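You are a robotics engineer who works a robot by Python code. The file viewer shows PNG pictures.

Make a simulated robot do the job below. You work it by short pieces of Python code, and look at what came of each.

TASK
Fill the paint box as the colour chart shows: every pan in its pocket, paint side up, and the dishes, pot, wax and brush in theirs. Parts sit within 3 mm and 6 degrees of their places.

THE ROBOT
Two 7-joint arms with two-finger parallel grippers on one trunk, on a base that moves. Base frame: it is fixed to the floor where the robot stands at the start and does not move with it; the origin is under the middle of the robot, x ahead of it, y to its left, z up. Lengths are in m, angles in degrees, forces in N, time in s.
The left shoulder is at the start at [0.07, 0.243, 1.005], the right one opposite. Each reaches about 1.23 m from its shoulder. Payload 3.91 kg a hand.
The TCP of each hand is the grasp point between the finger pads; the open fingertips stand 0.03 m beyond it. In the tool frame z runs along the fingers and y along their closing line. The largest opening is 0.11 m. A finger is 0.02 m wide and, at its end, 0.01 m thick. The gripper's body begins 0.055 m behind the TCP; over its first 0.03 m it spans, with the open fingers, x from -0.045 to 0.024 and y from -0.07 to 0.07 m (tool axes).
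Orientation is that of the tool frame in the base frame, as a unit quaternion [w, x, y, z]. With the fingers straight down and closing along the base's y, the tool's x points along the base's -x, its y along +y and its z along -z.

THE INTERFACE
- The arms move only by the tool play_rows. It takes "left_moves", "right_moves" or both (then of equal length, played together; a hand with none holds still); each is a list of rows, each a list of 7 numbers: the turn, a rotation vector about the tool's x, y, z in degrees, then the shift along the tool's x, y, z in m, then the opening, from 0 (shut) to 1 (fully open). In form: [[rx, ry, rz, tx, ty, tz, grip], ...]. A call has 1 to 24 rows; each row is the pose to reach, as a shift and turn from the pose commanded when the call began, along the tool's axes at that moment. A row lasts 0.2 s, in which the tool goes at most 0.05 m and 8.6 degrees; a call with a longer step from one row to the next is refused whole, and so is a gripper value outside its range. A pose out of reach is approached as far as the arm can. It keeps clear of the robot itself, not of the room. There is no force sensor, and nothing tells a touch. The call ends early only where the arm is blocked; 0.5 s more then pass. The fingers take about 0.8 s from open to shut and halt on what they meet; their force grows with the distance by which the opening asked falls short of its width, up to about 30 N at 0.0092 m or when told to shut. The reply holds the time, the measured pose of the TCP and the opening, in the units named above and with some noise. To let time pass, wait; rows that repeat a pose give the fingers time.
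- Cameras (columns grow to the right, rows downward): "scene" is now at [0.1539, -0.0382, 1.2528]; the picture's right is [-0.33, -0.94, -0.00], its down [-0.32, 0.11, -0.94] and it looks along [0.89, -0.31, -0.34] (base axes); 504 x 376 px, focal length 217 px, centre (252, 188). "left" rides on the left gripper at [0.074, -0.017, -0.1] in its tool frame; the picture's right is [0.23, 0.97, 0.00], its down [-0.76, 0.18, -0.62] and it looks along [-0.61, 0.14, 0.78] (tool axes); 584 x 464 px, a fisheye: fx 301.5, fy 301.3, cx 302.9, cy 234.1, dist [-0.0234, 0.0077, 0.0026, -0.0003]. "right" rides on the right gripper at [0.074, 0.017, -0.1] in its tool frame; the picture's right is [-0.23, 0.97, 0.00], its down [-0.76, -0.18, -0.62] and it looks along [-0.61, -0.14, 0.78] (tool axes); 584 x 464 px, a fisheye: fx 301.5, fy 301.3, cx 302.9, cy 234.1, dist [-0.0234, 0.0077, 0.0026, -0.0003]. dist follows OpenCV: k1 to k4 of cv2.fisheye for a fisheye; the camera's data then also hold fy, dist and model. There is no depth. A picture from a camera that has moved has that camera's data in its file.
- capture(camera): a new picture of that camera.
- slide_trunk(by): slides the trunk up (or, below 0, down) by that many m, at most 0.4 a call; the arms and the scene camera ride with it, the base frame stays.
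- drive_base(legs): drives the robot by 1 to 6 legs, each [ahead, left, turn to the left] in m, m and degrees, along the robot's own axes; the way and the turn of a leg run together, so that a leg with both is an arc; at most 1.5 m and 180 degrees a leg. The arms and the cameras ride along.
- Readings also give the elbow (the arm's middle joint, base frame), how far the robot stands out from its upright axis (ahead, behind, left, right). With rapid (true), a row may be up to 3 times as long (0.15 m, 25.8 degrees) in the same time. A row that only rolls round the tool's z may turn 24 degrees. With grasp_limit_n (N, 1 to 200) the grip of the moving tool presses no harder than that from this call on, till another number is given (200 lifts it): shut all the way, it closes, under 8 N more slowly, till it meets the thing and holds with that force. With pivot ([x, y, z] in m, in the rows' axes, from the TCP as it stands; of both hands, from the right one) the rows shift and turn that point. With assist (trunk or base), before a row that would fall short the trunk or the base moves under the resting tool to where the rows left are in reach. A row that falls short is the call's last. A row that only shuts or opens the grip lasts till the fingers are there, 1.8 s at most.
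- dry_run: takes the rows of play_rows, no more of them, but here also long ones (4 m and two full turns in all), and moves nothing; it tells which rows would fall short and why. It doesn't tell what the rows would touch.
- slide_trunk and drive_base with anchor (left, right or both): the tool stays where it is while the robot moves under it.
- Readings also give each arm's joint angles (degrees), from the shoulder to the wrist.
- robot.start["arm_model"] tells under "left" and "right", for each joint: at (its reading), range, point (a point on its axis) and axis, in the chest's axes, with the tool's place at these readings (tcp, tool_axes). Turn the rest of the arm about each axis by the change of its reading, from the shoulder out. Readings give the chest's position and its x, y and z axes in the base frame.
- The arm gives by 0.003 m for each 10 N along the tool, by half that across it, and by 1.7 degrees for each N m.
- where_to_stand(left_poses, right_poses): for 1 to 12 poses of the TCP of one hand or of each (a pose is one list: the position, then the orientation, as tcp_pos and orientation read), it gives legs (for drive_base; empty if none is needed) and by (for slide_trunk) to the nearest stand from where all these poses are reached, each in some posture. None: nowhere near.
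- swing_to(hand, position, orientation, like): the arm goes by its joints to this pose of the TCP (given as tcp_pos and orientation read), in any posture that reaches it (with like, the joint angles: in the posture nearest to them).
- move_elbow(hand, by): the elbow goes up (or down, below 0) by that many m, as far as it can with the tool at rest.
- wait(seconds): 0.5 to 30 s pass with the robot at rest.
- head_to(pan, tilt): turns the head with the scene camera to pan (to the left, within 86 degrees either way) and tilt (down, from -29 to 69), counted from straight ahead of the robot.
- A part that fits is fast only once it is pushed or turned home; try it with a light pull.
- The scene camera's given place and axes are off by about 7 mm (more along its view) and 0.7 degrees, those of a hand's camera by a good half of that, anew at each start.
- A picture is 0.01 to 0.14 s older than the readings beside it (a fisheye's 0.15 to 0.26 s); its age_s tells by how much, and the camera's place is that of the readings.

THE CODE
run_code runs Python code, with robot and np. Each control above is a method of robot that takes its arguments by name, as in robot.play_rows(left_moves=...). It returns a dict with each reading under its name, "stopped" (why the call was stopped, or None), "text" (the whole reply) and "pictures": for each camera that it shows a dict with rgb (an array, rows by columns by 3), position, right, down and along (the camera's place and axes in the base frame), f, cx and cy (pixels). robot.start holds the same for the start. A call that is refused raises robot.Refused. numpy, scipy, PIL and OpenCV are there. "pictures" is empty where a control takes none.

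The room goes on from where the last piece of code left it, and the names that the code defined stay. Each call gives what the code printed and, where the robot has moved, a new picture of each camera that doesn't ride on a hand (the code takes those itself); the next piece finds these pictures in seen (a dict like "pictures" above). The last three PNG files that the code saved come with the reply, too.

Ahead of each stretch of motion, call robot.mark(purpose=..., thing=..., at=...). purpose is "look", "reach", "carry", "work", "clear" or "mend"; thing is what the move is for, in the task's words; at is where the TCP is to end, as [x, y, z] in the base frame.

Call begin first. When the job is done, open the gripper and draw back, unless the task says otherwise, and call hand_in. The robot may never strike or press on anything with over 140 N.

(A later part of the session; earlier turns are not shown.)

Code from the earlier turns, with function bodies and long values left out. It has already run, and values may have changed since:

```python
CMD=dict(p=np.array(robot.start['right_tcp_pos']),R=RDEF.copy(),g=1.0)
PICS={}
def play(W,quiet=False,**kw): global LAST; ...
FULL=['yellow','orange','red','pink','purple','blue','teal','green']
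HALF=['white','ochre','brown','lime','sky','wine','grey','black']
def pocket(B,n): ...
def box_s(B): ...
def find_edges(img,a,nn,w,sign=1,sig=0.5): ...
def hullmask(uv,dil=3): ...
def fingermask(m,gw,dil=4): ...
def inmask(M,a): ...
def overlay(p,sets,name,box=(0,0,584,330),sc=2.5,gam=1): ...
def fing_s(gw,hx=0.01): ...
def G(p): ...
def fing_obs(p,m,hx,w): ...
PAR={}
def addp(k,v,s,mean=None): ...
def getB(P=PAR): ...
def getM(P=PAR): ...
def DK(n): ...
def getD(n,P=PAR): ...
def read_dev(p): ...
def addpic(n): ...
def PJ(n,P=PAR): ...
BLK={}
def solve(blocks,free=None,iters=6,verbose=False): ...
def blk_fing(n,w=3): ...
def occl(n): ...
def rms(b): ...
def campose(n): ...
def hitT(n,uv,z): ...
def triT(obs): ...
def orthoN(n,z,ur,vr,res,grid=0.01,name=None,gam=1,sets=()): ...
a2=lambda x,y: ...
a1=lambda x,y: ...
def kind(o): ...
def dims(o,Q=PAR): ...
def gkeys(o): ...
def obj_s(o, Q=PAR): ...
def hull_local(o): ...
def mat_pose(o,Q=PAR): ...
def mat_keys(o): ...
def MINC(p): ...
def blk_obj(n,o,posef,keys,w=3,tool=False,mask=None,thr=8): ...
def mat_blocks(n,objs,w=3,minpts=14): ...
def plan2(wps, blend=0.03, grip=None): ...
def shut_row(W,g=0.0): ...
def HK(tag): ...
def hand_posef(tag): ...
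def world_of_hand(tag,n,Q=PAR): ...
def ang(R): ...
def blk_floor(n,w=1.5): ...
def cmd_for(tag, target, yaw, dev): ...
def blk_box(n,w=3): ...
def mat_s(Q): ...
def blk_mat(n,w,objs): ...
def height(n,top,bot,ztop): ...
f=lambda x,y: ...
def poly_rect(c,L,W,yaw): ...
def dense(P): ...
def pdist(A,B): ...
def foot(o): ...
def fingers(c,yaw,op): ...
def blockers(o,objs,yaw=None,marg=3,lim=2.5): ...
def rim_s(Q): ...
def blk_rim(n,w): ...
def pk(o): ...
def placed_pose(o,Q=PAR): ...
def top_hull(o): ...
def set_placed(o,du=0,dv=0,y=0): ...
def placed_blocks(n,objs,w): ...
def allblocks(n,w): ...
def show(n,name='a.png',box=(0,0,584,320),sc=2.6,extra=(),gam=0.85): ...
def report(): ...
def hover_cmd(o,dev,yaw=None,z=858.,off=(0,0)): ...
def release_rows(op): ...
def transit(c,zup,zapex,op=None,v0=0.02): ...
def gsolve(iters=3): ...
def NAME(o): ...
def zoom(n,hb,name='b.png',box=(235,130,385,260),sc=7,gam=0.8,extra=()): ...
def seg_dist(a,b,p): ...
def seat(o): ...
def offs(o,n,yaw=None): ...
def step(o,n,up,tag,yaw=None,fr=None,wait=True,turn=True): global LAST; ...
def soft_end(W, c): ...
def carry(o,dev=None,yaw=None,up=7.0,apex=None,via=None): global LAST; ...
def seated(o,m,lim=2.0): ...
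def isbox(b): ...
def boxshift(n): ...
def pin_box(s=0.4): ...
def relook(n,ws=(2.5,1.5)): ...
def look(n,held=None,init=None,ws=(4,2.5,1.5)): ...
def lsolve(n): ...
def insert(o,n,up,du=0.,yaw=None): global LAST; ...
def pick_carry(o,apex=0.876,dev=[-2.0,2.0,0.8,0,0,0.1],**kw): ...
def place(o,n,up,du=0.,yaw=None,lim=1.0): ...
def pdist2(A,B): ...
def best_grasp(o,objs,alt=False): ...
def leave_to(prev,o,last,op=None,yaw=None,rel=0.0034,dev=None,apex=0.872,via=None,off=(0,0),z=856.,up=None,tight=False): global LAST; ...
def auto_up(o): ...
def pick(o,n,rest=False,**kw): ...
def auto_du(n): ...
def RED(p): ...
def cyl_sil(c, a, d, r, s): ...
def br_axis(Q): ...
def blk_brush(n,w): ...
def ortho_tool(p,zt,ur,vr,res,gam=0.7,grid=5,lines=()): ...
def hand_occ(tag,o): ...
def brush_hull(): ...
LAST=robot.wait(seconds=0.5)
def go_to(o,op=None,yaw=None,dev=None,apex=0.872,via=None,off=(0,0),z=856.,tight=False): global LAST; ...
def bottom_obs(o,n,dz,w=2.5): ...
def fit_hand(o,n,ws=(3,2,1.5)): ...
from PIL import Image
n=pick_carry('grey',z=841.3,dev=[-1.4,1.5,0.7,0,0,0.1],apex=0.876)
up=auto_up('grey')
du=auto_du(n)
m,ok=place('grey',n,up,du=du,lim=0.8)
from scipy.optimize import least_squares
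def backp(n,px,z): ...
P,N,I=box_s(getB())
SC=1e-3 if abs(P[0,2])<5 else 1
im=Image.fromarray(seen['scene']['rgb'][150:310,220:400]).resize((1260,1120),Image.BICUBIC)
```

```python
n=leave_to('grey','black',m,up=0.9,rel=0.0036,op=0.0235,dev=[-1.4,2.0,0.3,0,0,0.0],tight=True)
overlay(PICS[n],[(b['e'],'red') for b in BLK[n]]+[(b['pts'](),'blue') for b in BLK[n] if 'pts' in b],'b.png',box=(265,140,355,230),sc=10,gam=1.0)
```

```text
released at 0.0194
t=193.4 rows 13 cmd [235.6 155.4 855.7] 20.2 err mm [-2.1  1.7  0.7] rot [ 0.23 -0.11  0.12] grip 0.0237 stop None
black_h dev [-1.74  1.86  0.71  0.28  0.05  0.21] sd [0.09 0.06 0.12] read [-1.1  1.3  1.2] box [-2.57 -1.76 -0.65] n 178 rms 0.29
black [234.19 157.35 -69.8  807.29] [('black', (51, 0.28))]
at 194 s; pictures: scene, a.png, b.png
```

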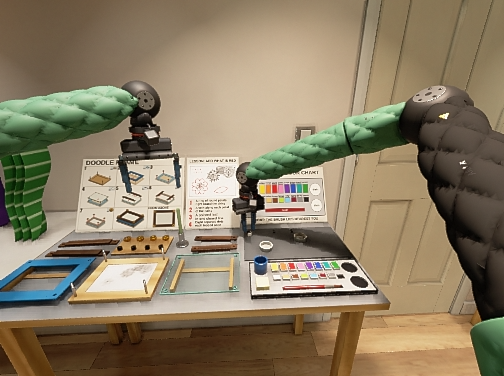

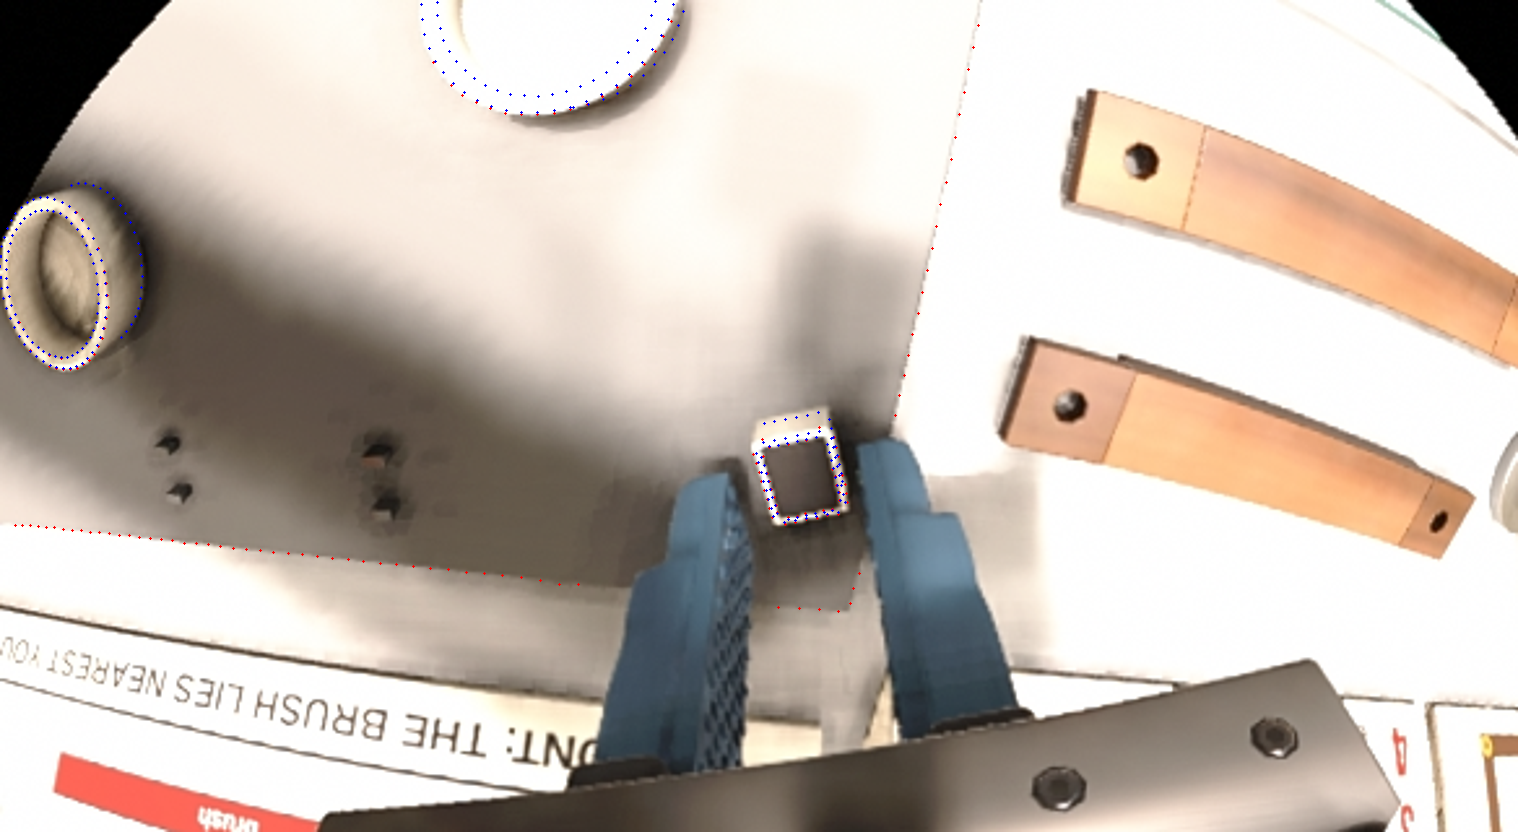

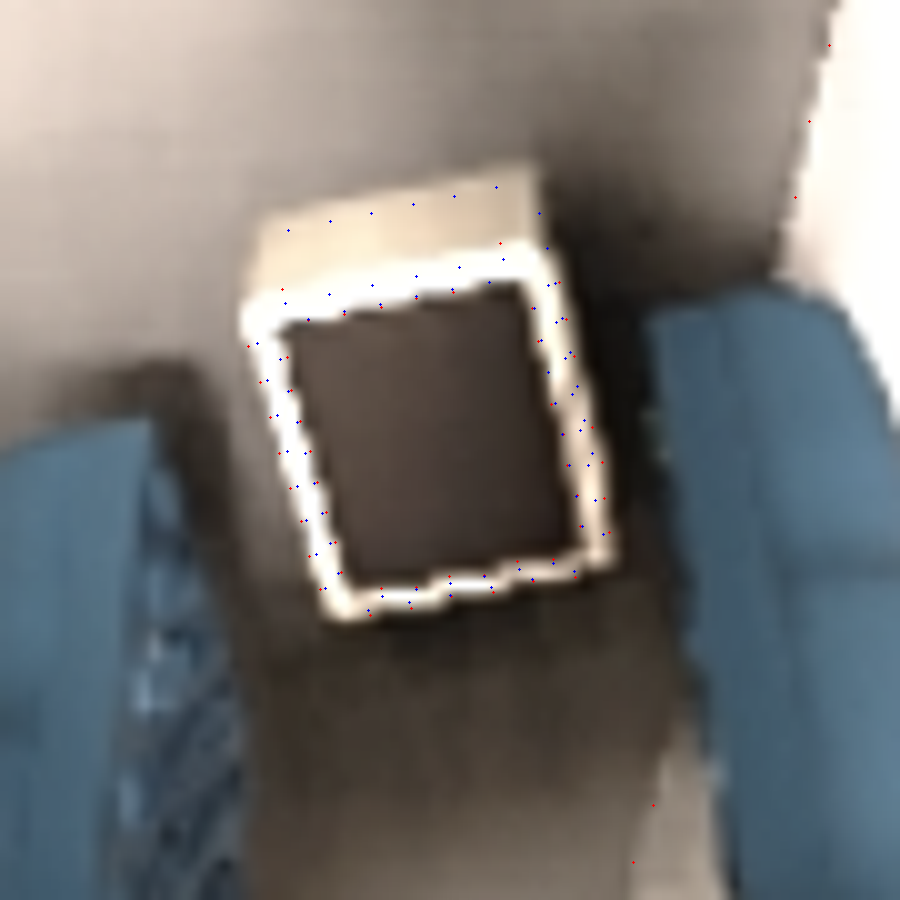

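```python
PAR['Bu'],PAR['Bv'],PAR['Byaw']=-2.55,-1.75,-0.66
n=pick_carry('black',z=841.3,dev=[-1.8,1.1,0.7,0,0,0.1],apex=0.876)
```

```text
correction mm [  0.33   0.14 -15.34] deg -0.24
t=195.9 rows 4 cmd [235.9 155.5 840.4] 20.0 err mm [-2.2  1.1 -0.2] rot [0.23 0.12 0.14] grip 0.0155 stop None
black_g dev [-1.82  2.8   0.79  0.15 -0.02  0.17] sd [0.09 0.07 0.11] read [-1.3  1.3  0.3] box [-2.55 -1.75 -0.66] n 109 rms 0.15
in hand [  0.15  -1.05 -33.89   0.57   0.02  -0.3 ] [(54, 0.35), (10, 0.1)]
TCP z at grasp 841.15
t=198.9 rows 14 cmd [ -9.7 -92.6 849.7] 89.5 err mm [-0.9  1.6  0.7] rot [0.11 0.23 0.04] grip 0.0154 stop None
black_p dev [-0.9   1.83  0.36  0.08  0.26  0.14] sd [0.3  0.19 0.09] read [-0.3  2.4  0.6] box [-2.47 -1.74 -0.67] n 319 rms 0.18
in hand [  0.23  -1.32 -33.78   0.41  -0.06  -0.98] [(54, 0.34), (10, 0.16)]
off seat [0.75 0.49 7.26] angles [ 0.49  0.19 -0.65]
at 199 s; pictures: scene, c.png, b.png, a.png
```

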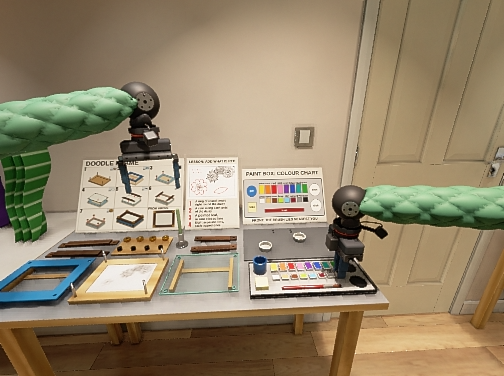

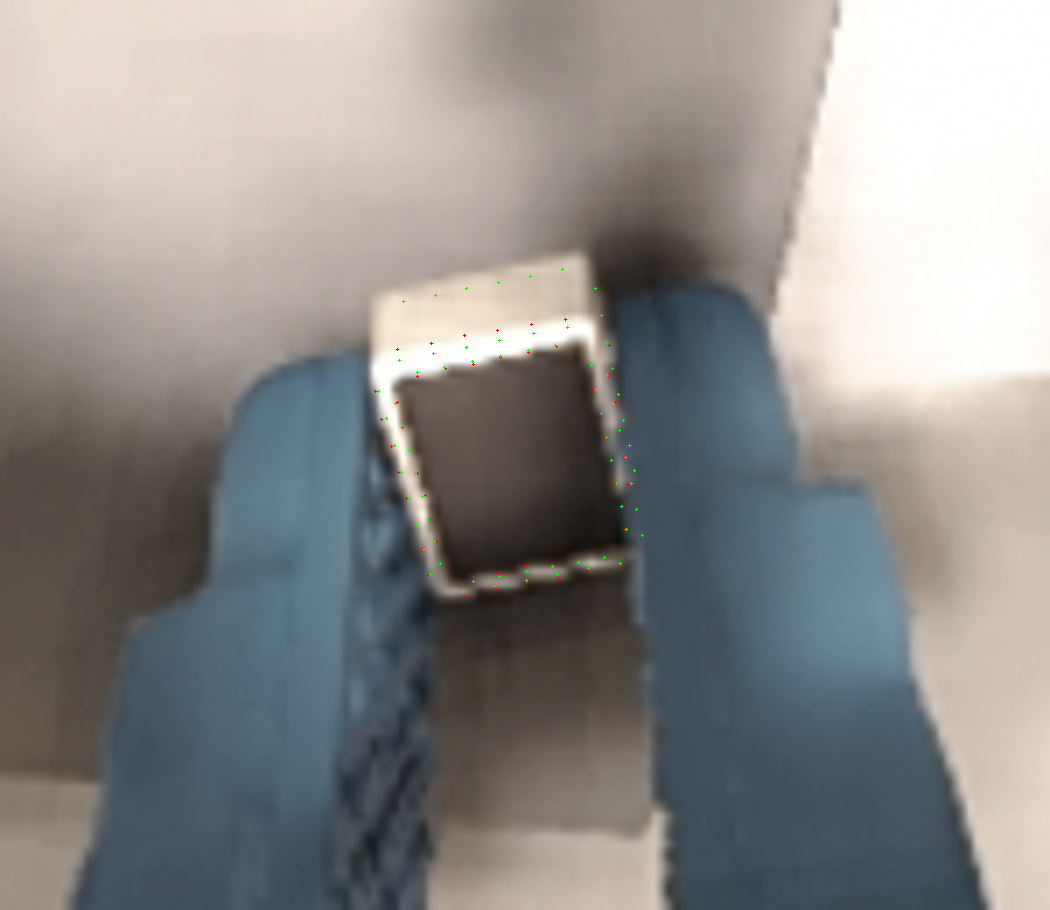

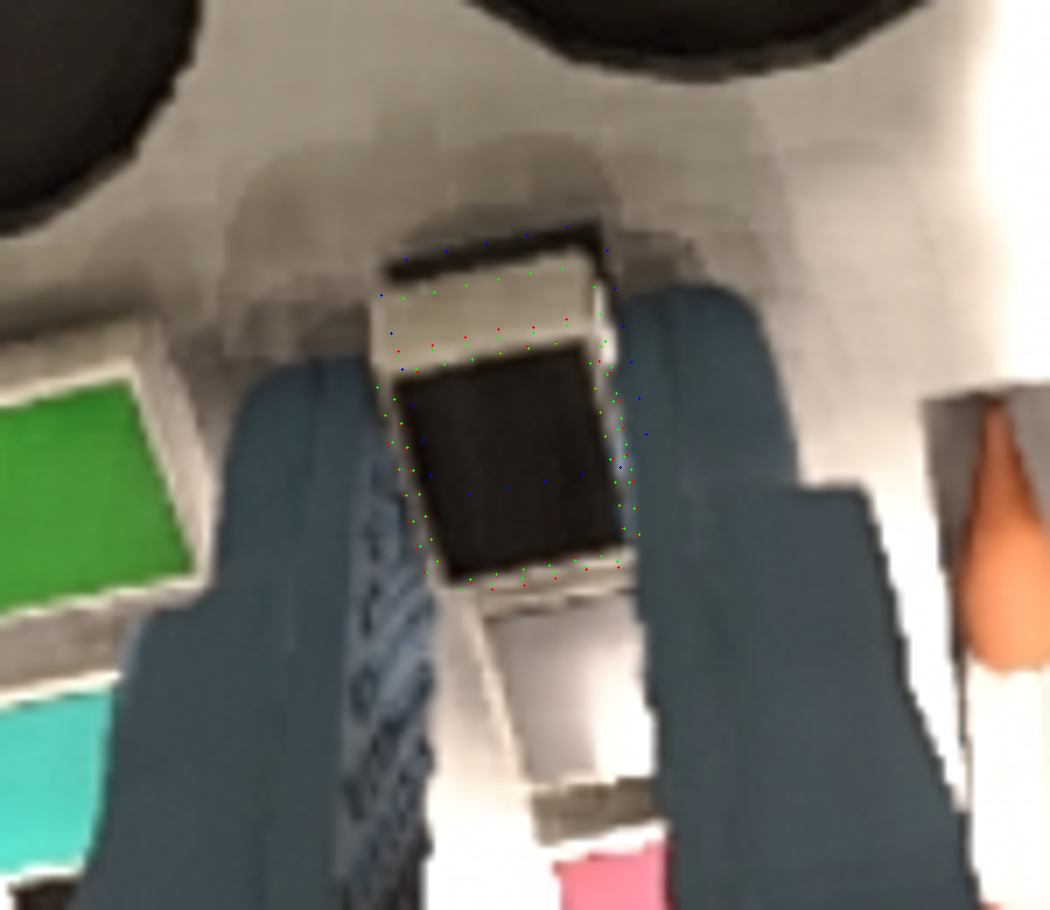

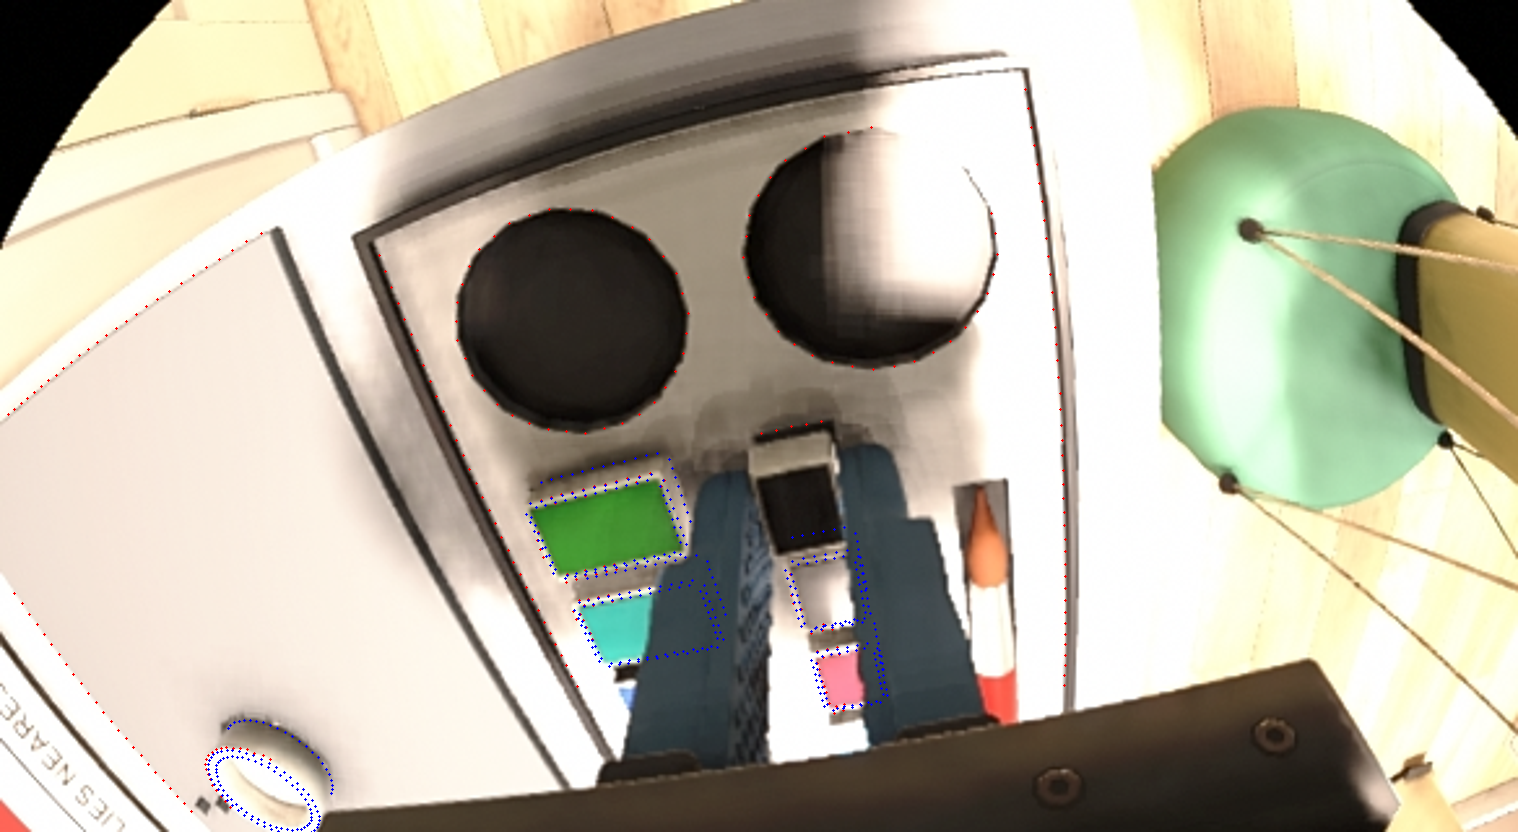

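```python
up=auto_up('black'); du=auto_du(n); print(up,du)
m,ok=place('black',n,up,du=du*0.6,lim=0.8)
```

```text
0.7 0.24420149420099355
t=200.5 rows 3 cmd [-10.3 -93.1 843.1] 89.5 err mm [-1.5  2.  -0. ] rot [ 0.09  0.07 -0.05] grip 0.0154 stop None
black_s dev [-1.42  1.45  0.57  0.1   0.1   0.06] sd [0.3  0.19 0.09] read [-1.4  2.4  0.7] box [-2.53 -1.67 -0.69] n 288 rms 0.19
in hand [  0.26  -1.29 -33.8    0.24  -0.05  -0.88] [(53, 0.32)]
off seat [-0.14 -0.41  0.9 ] angles [ 0.34  0.04 -0.58]
in pocket
at 201 s; pictures: scene, b.png
```

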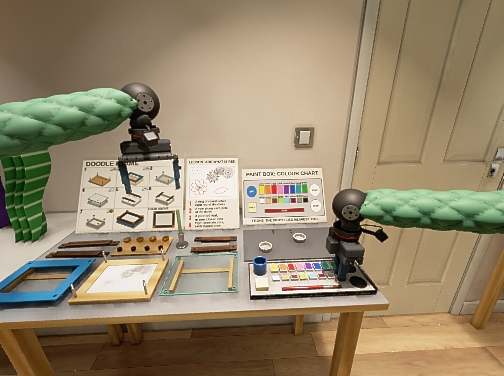

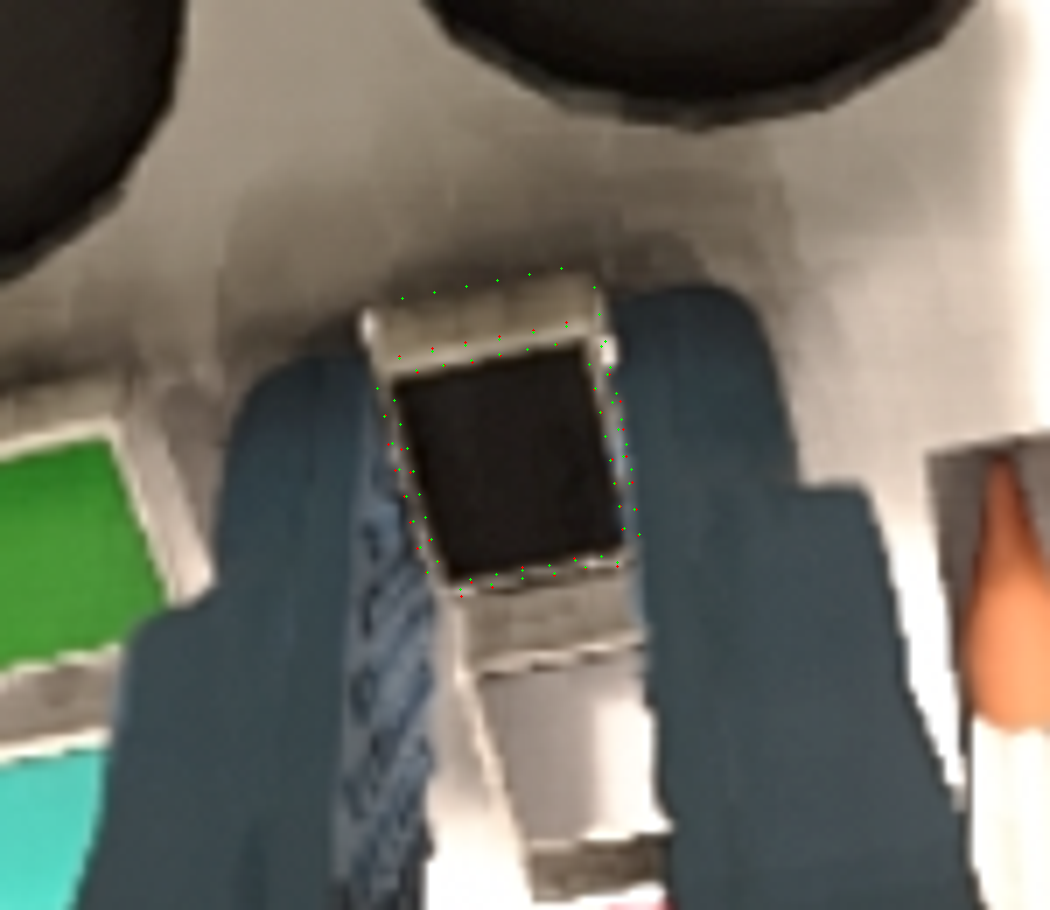

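```python
print(dims('dishA'),{k:round(v,2) for k,v in PAR.items() if 'dish' in k and '.' not in k})
n=leave_to('black','dishA',m,up=1.1,rel=0.0036,op=0.053,yaw=PAR['Byaw'],dev=[-1.5,1.9,0.5,0,0,0.1],apex=0.874,z=860.,tight=True)
overlay(PICS[n],[(b['e'],'red') for b in BLK[n]]+[(b['pts'](),'blue') for b in BLK[n] if 'pts' in b],'b.png',box=(220,100,400,260),sc=6,gam=1.3)
```

```text
(np.float64(44.745601737408776), np.float64(44.745601737408776), np.float64(13.735288204132544)) {'Hdish': np.float64(13.74), 'Rdish': np.float64(22.37), 'Ridish': np.float64(19.32)}
released at 0.0192
t=203.9 rows 9 cmd [190.6 -31.6 859.5] 89.2 err mm [-1.   1.8 -1. ] rot [ 0.25  0.04 -0.2 ] grip 0.0533 stop None
dishA_h dev [-1.34  1.87 -0.08  0.14 -0.01 -0.05] sd [0.08 0.11 0.1 ] read [-0.9  1.7 -0.2] box [-2.3  -1.58 -0.67] n 512 rms 0.21
dishA [189.09 -29.72   2.82 807.29] [('dishA', (63, 0.21))]
at 204 s; pictures: scene, a.png, b.png
```

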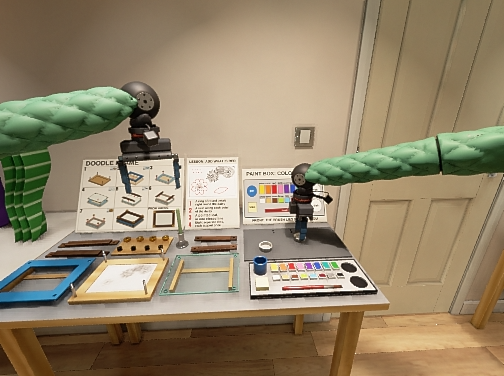

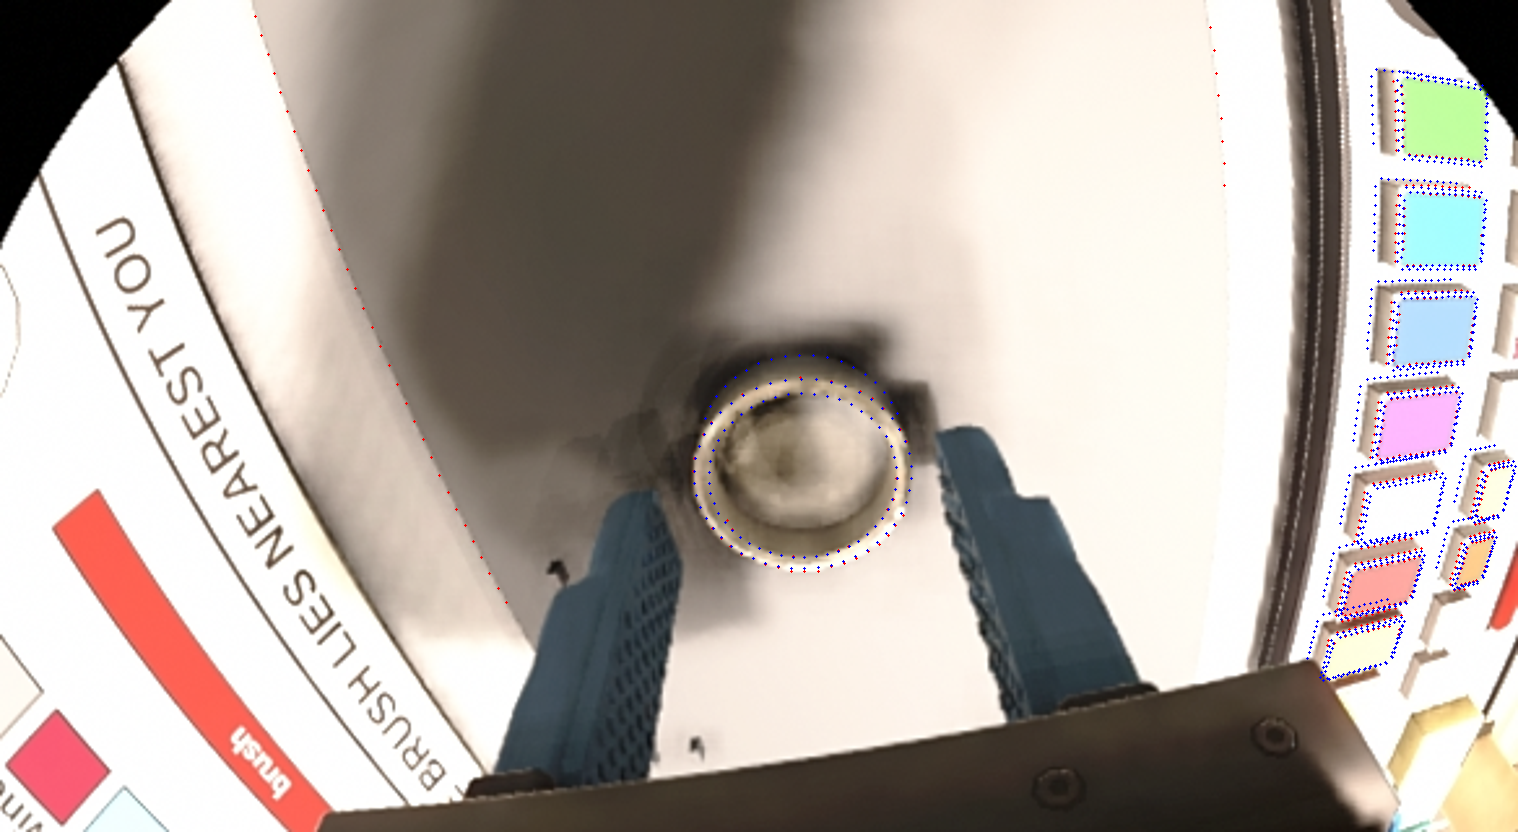

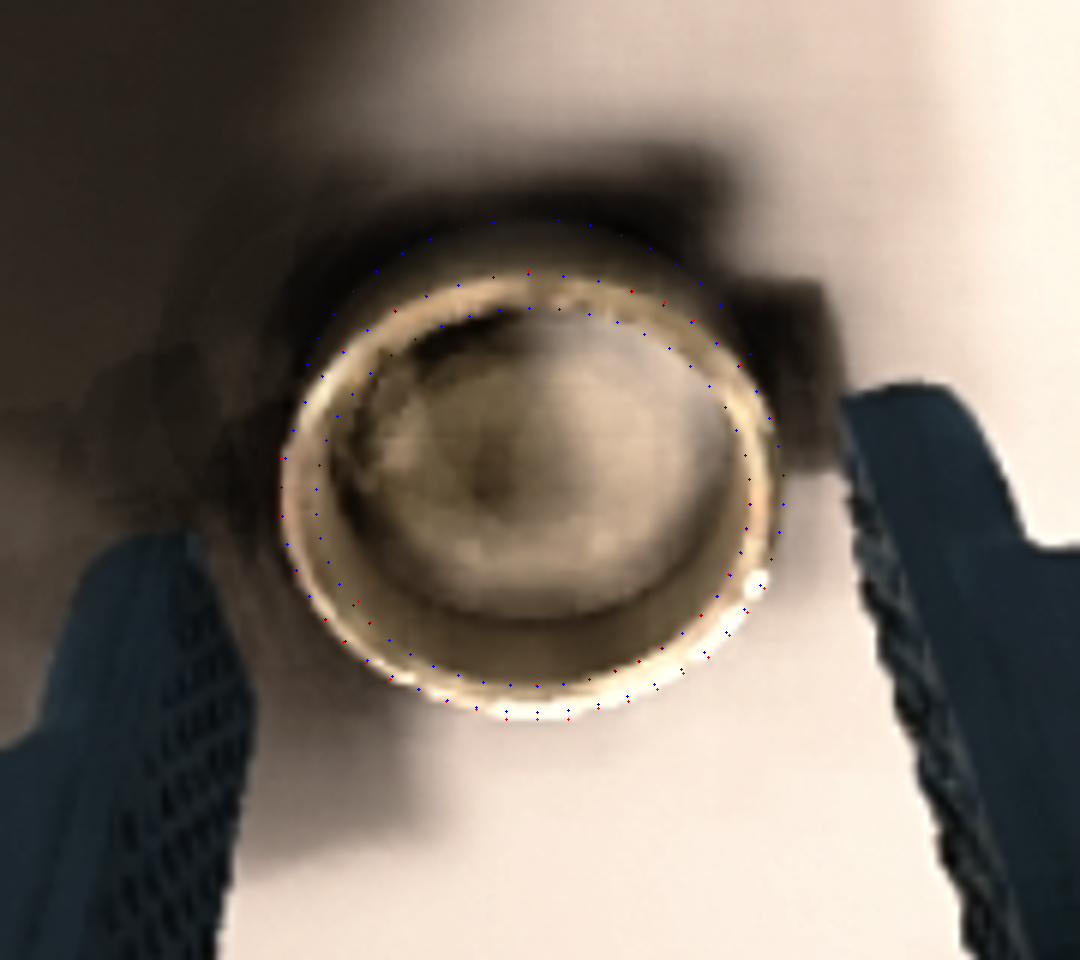

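```python
o='dishA'
hb=pick(o,o+'_h',rest=True,z=844.2,yaw=-0.7)
addp(o+'.h5',0,0.01); addp(o+'.h0',0.15,0.25); hb=fit_hand(o,o+'_g')
zoom(o+'_g',hb,'c.png',box=(210,100,410,280),sc=5.5)
print(LAST['right_grip_width'])
```

```text
correction mm [ -0.16   0.03 -15.22] deg 0.14
t=206.5 rows 4 cmd [190.4 -31.6 844.3] 89.3 err mm [-2.7  1.2  1. ] rot [ 0.21 -0.28  0.23] grip 0.0441 stop None
dishA_g dev [-2.46  1.5  -0.25  0.16 -0.27  0.32] sd [0.18 0.44 0.11] read [-2.1  0.7  0.8] box [-2.19 -1.78 -0.67] n 347 rms 0.19
in hand [  0.09   0.87 -36.74  -0.    -0.07  -0.  ] [(60, 0.22)]
TCP z at grasp 844.04
in hand [  0.1    0.87 -36.75   0.    -0.1   -0.  ] [(60, 0.23)]
0.0441
at 207 s; pictures: scene, c.png
```

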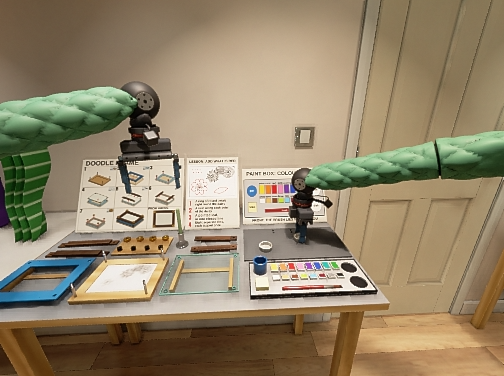

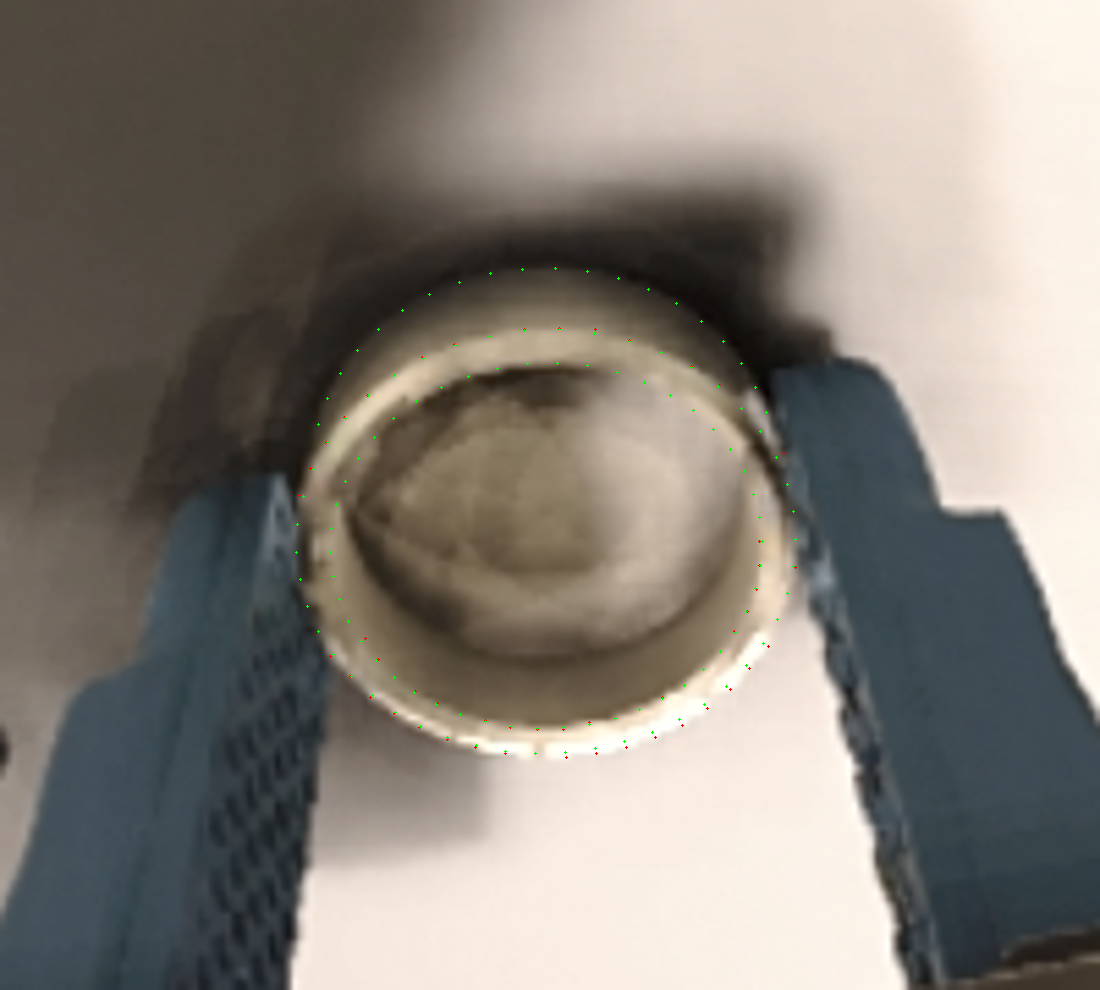

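```python
PAR['Bu'],PAR['Bv'],PAR['Byaw']=-2.5,-1.7,-0.68
n=carry(o,dev=[-1.5,1.5,0.6,0,0,0.1],up=7.5,apex=0.874)
hb=fit_hand(o,n,(2,1.5)); P,N,I=box_s(getB()); zoom(n,hb,'b.png',box=(210,100,410,280),sc=5.5,extra=[(PJ(n)(P[I==o]),'blue')])
print(offs(o,n))
```

```text
t=208.9 rows 10 cmd [  25.8 -137.6  852.7] 89.2 err mm [-1.3  2.5  0.6] rot [-0.04  0.25 -0.05] grip 0.044 stop None
dishA_p dev [-0.94  2.05  1.33 -0.17  0.25 -0.08] sd [0.4  0.37 0.13] read [-1.   2.4  1.8] box [-2.56 -1.62 -0.8 ] n 170 rms 0.18
in hand [  0.15   0.65 -36.75  -0.02   0.05   0.  ] [(51, 0.42)]
off seat [0.79 0.19 8.22] angles [-0.19  0.31 -0.18]
in hand [  0.15   0.65 -36.75  -0.02   0.05   0.  ] [(51, 0.42)]
(array([0.7849, 0.191 , 8.2245]), array([-0.1869,  0.3057, -0.0596]))
at 209 s; pictures: scene, a.png, b.png
```

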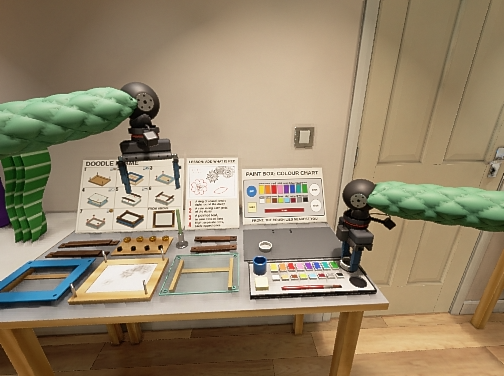

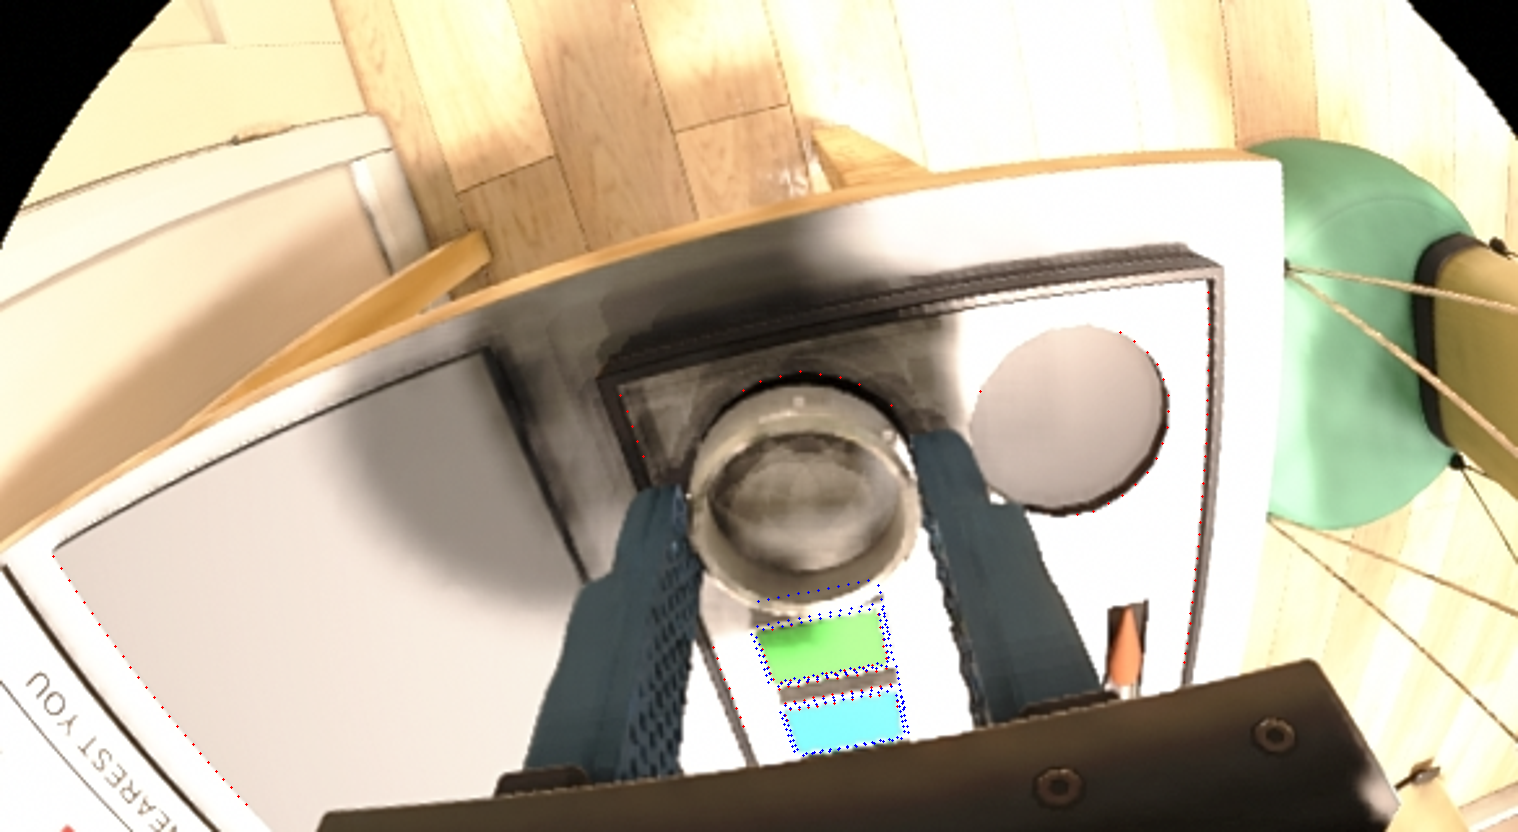

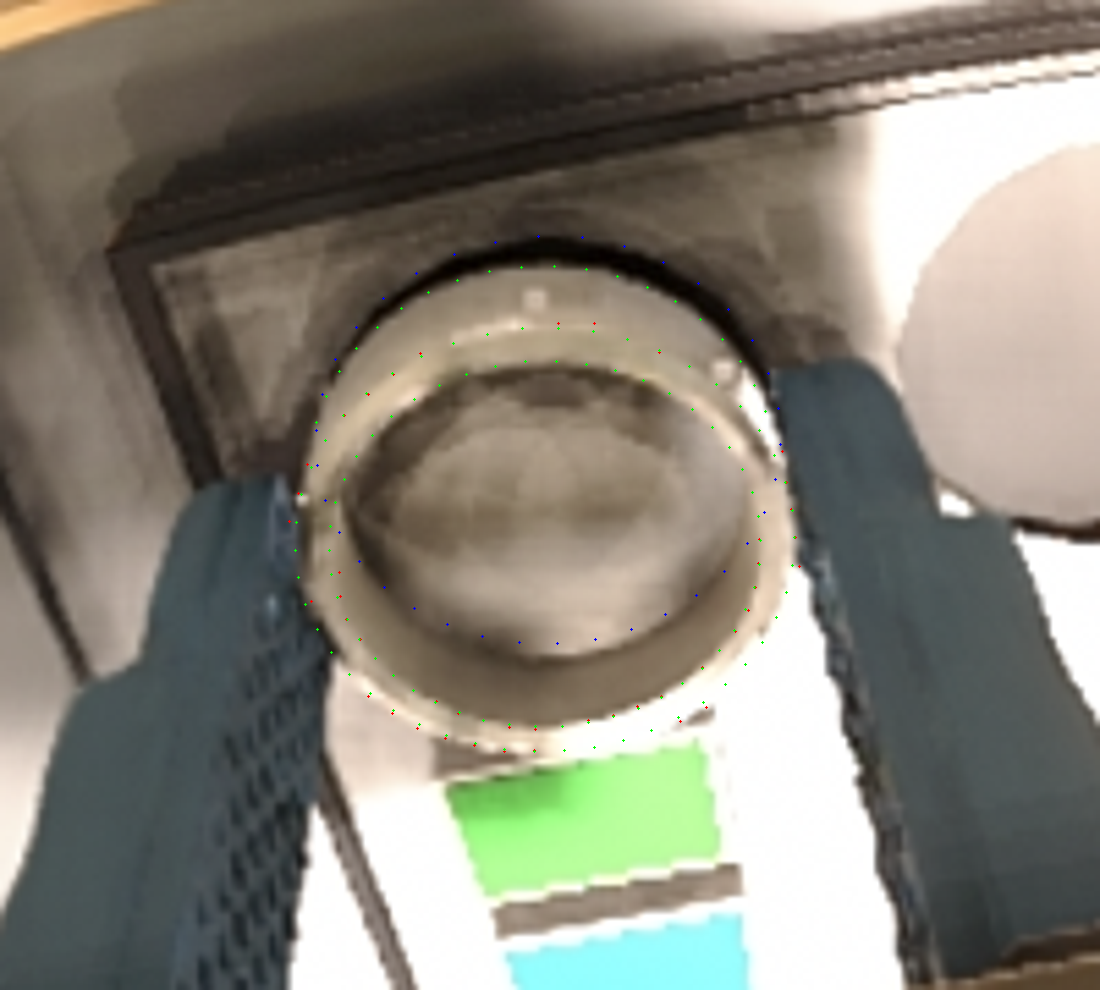

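```python
n=step(o,n,6.3,'m',turn=False)
hb=fit_hand(o,n,(2,1.5)); P,N,I=box_s(getB()); zoom(n,hb,'a.png',box=(210,100,410,280),sc=5.5,extra=[(PJ(n)(P[I==o]),'blue')])
d,a=offs(o,n)
if np.hypot(*d[:2])<0.7:
    m,ok=insert(o,n,0.7,0.)
    hb=fit_hand(o,m,(2,1.5)); zoom(m,hb,'b.png',box=(210,100,410,280),sc=5.5,extra=[(PJ(m)(P[I==o]),'blue')])
```

```text
t=210.2 rows 2 cmd [  25.  -137.8  850.7] 89.2 err mm [-0.1  0.9  1.2] rot [-0.04  0.25  0.04] grip 0.044 stop None
dishA_m dev [-1.09  1.37  1.42 -0.11  0.29 -0.05] sd [0.41 0.38 0.13] read [0.1 1.2 1.9] box [-2.29 -1.65 -0.73] n 171 rms 0.21
in hand [  0.16   0.66 -36.74  -0.07   0.04   0.  ] [(56, 0.34)]
off seat [-0.6  -0.63  6.4 ] angles [-0.18  0.34 -0.1 ]
in hand [  0.16   0.66 -36.74  -0.07   0.04   0.  ] [(56, 0.34)]
at 211 s; pictures: scene, b.png, a.png
```

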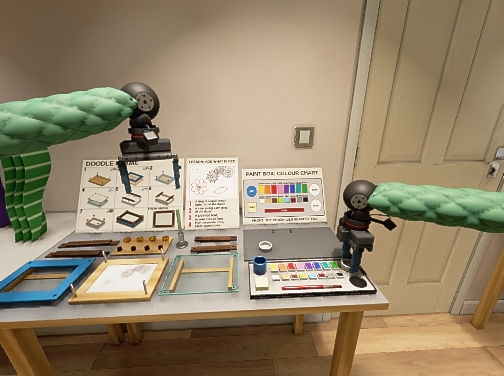

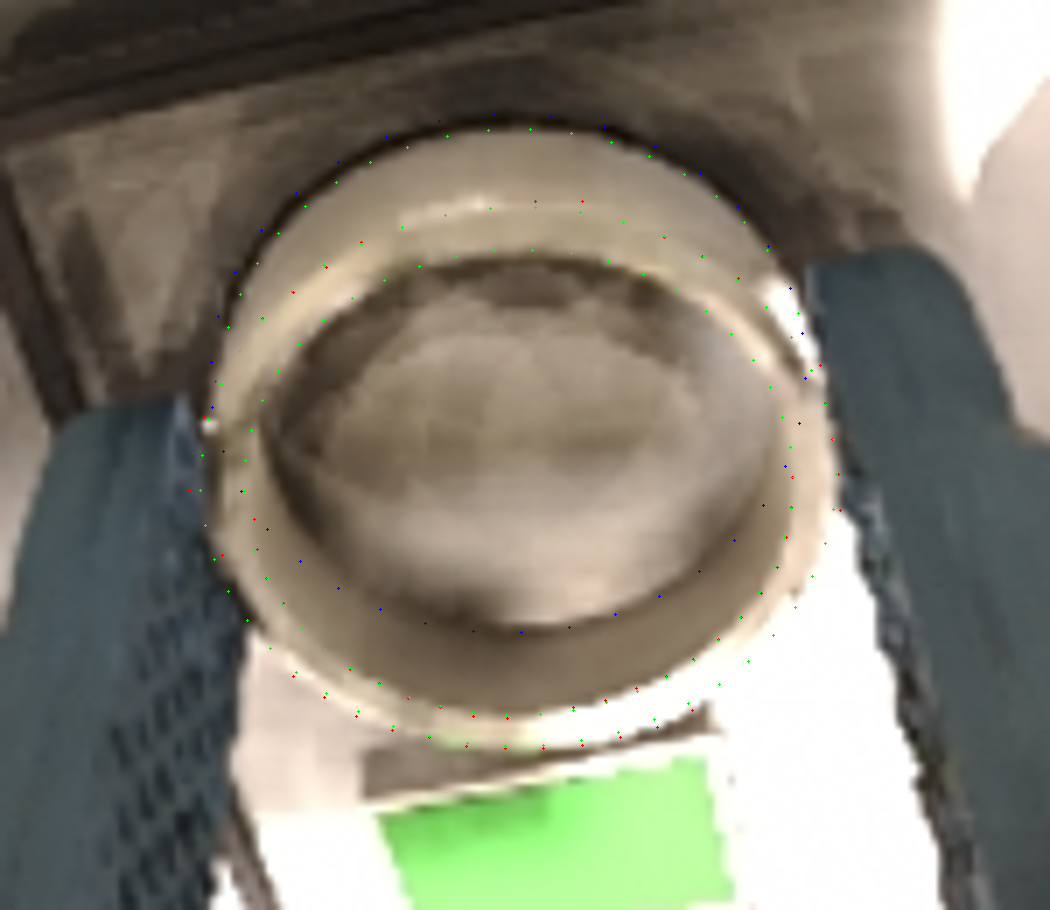

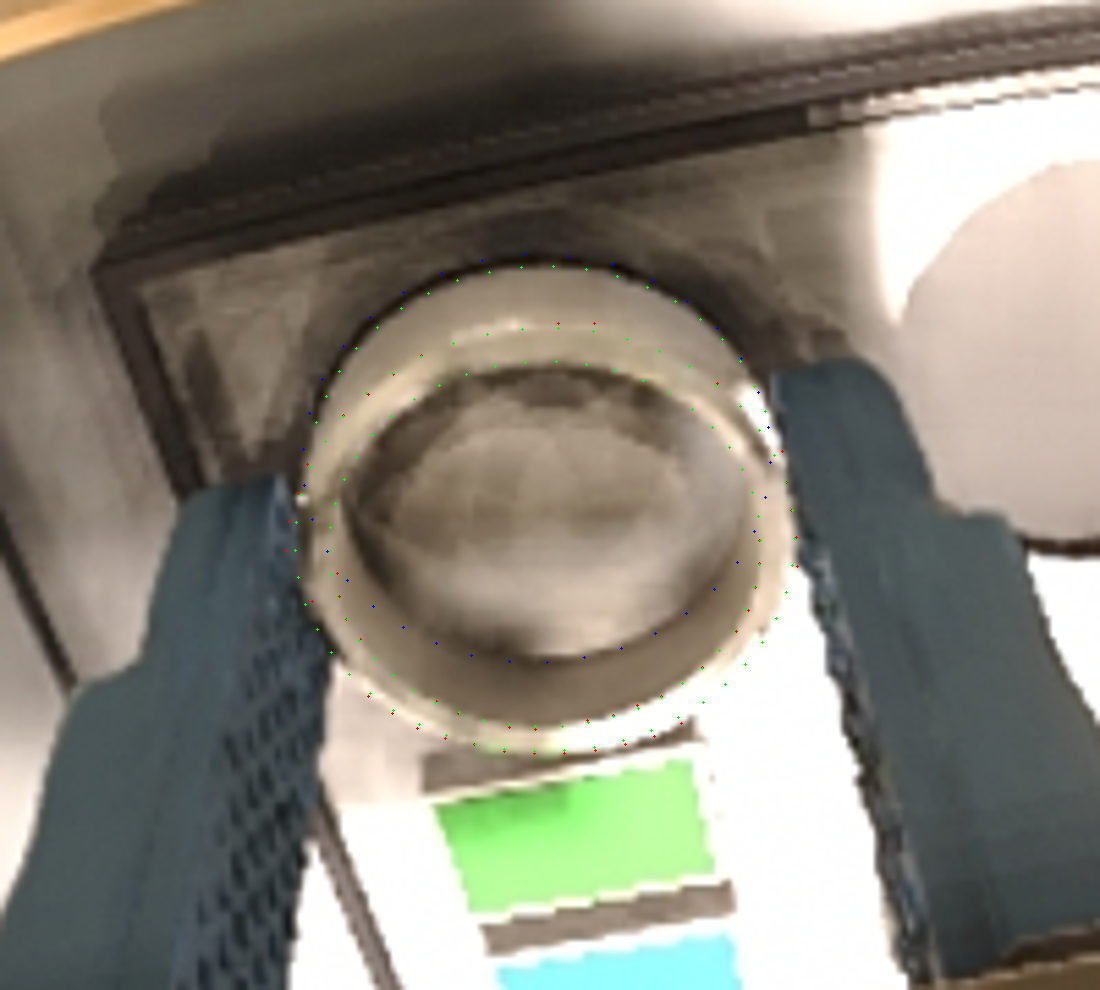

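```python
def insert2(o,n,up,gain=0.8,yaw=None,box=(210,100,410,280)):
    global LAST
    d,a=offs(o,n,yaw); w0=CMD['w'].copy(); c=w0.copy(); c[:2]-=gain*d[:2]*1e-3; c[2]-=(d[2]-up)*1e-3
    mouth=5.9-d[2]; W=[]
    for z in [w0[2]+min(mouth,0)*0.5e-3,w0[2]+(min(mouth,0)-0.9)*1e-3,c[2]]:
        w=c.copy(); w[2]=max(z,c[2]); W.append(w)
    play(W); LAST=robot.wait(seconds=0.5)
    m=o+'_s'; look(m,held=o,init=getD(n),ws=(4,2.5,1.5)); hb=fit_hand(o,m,(2.5,1.5))
    d,a=offs(o,m,yaw); print('off seat',np.round(d,2),'angles',np.round(a,2))
    P,N,I=box_s(getB()); zoom(m,hb,'b.png',box=box,sc=5.5,extra=[(PJ(m)(P[I==o]),'blue')]); show(m,'a.png')
    return m
m=insert2(o,n,0.7,0.8)
```

```text
t=211.6 rows 3 cmd [  25.5 -137.3  845. ] 89.2 err mm [-0.7  1.3  1.9] rot [-0.11  0.34  0.04] grip 0.044 stop None
dishA_s dev [-0.74  1.24  1.2  -0.13  0.26 -0.  ] sd [0.41 0.38 0.14] read [-0.6  1.5  1.9] box [-2.28 -1.59 -0.75] n 147 rms 0.22
in hand [  0.13   0.78 -36.77  -0.18  -0.02   0.  ] [(55, 0.31)]
off seat [ 0.26 -0.2   0.45] angles [-0.31  0.24 -0.04]
at 212 s; pictures: scene, b.png, a.png
```

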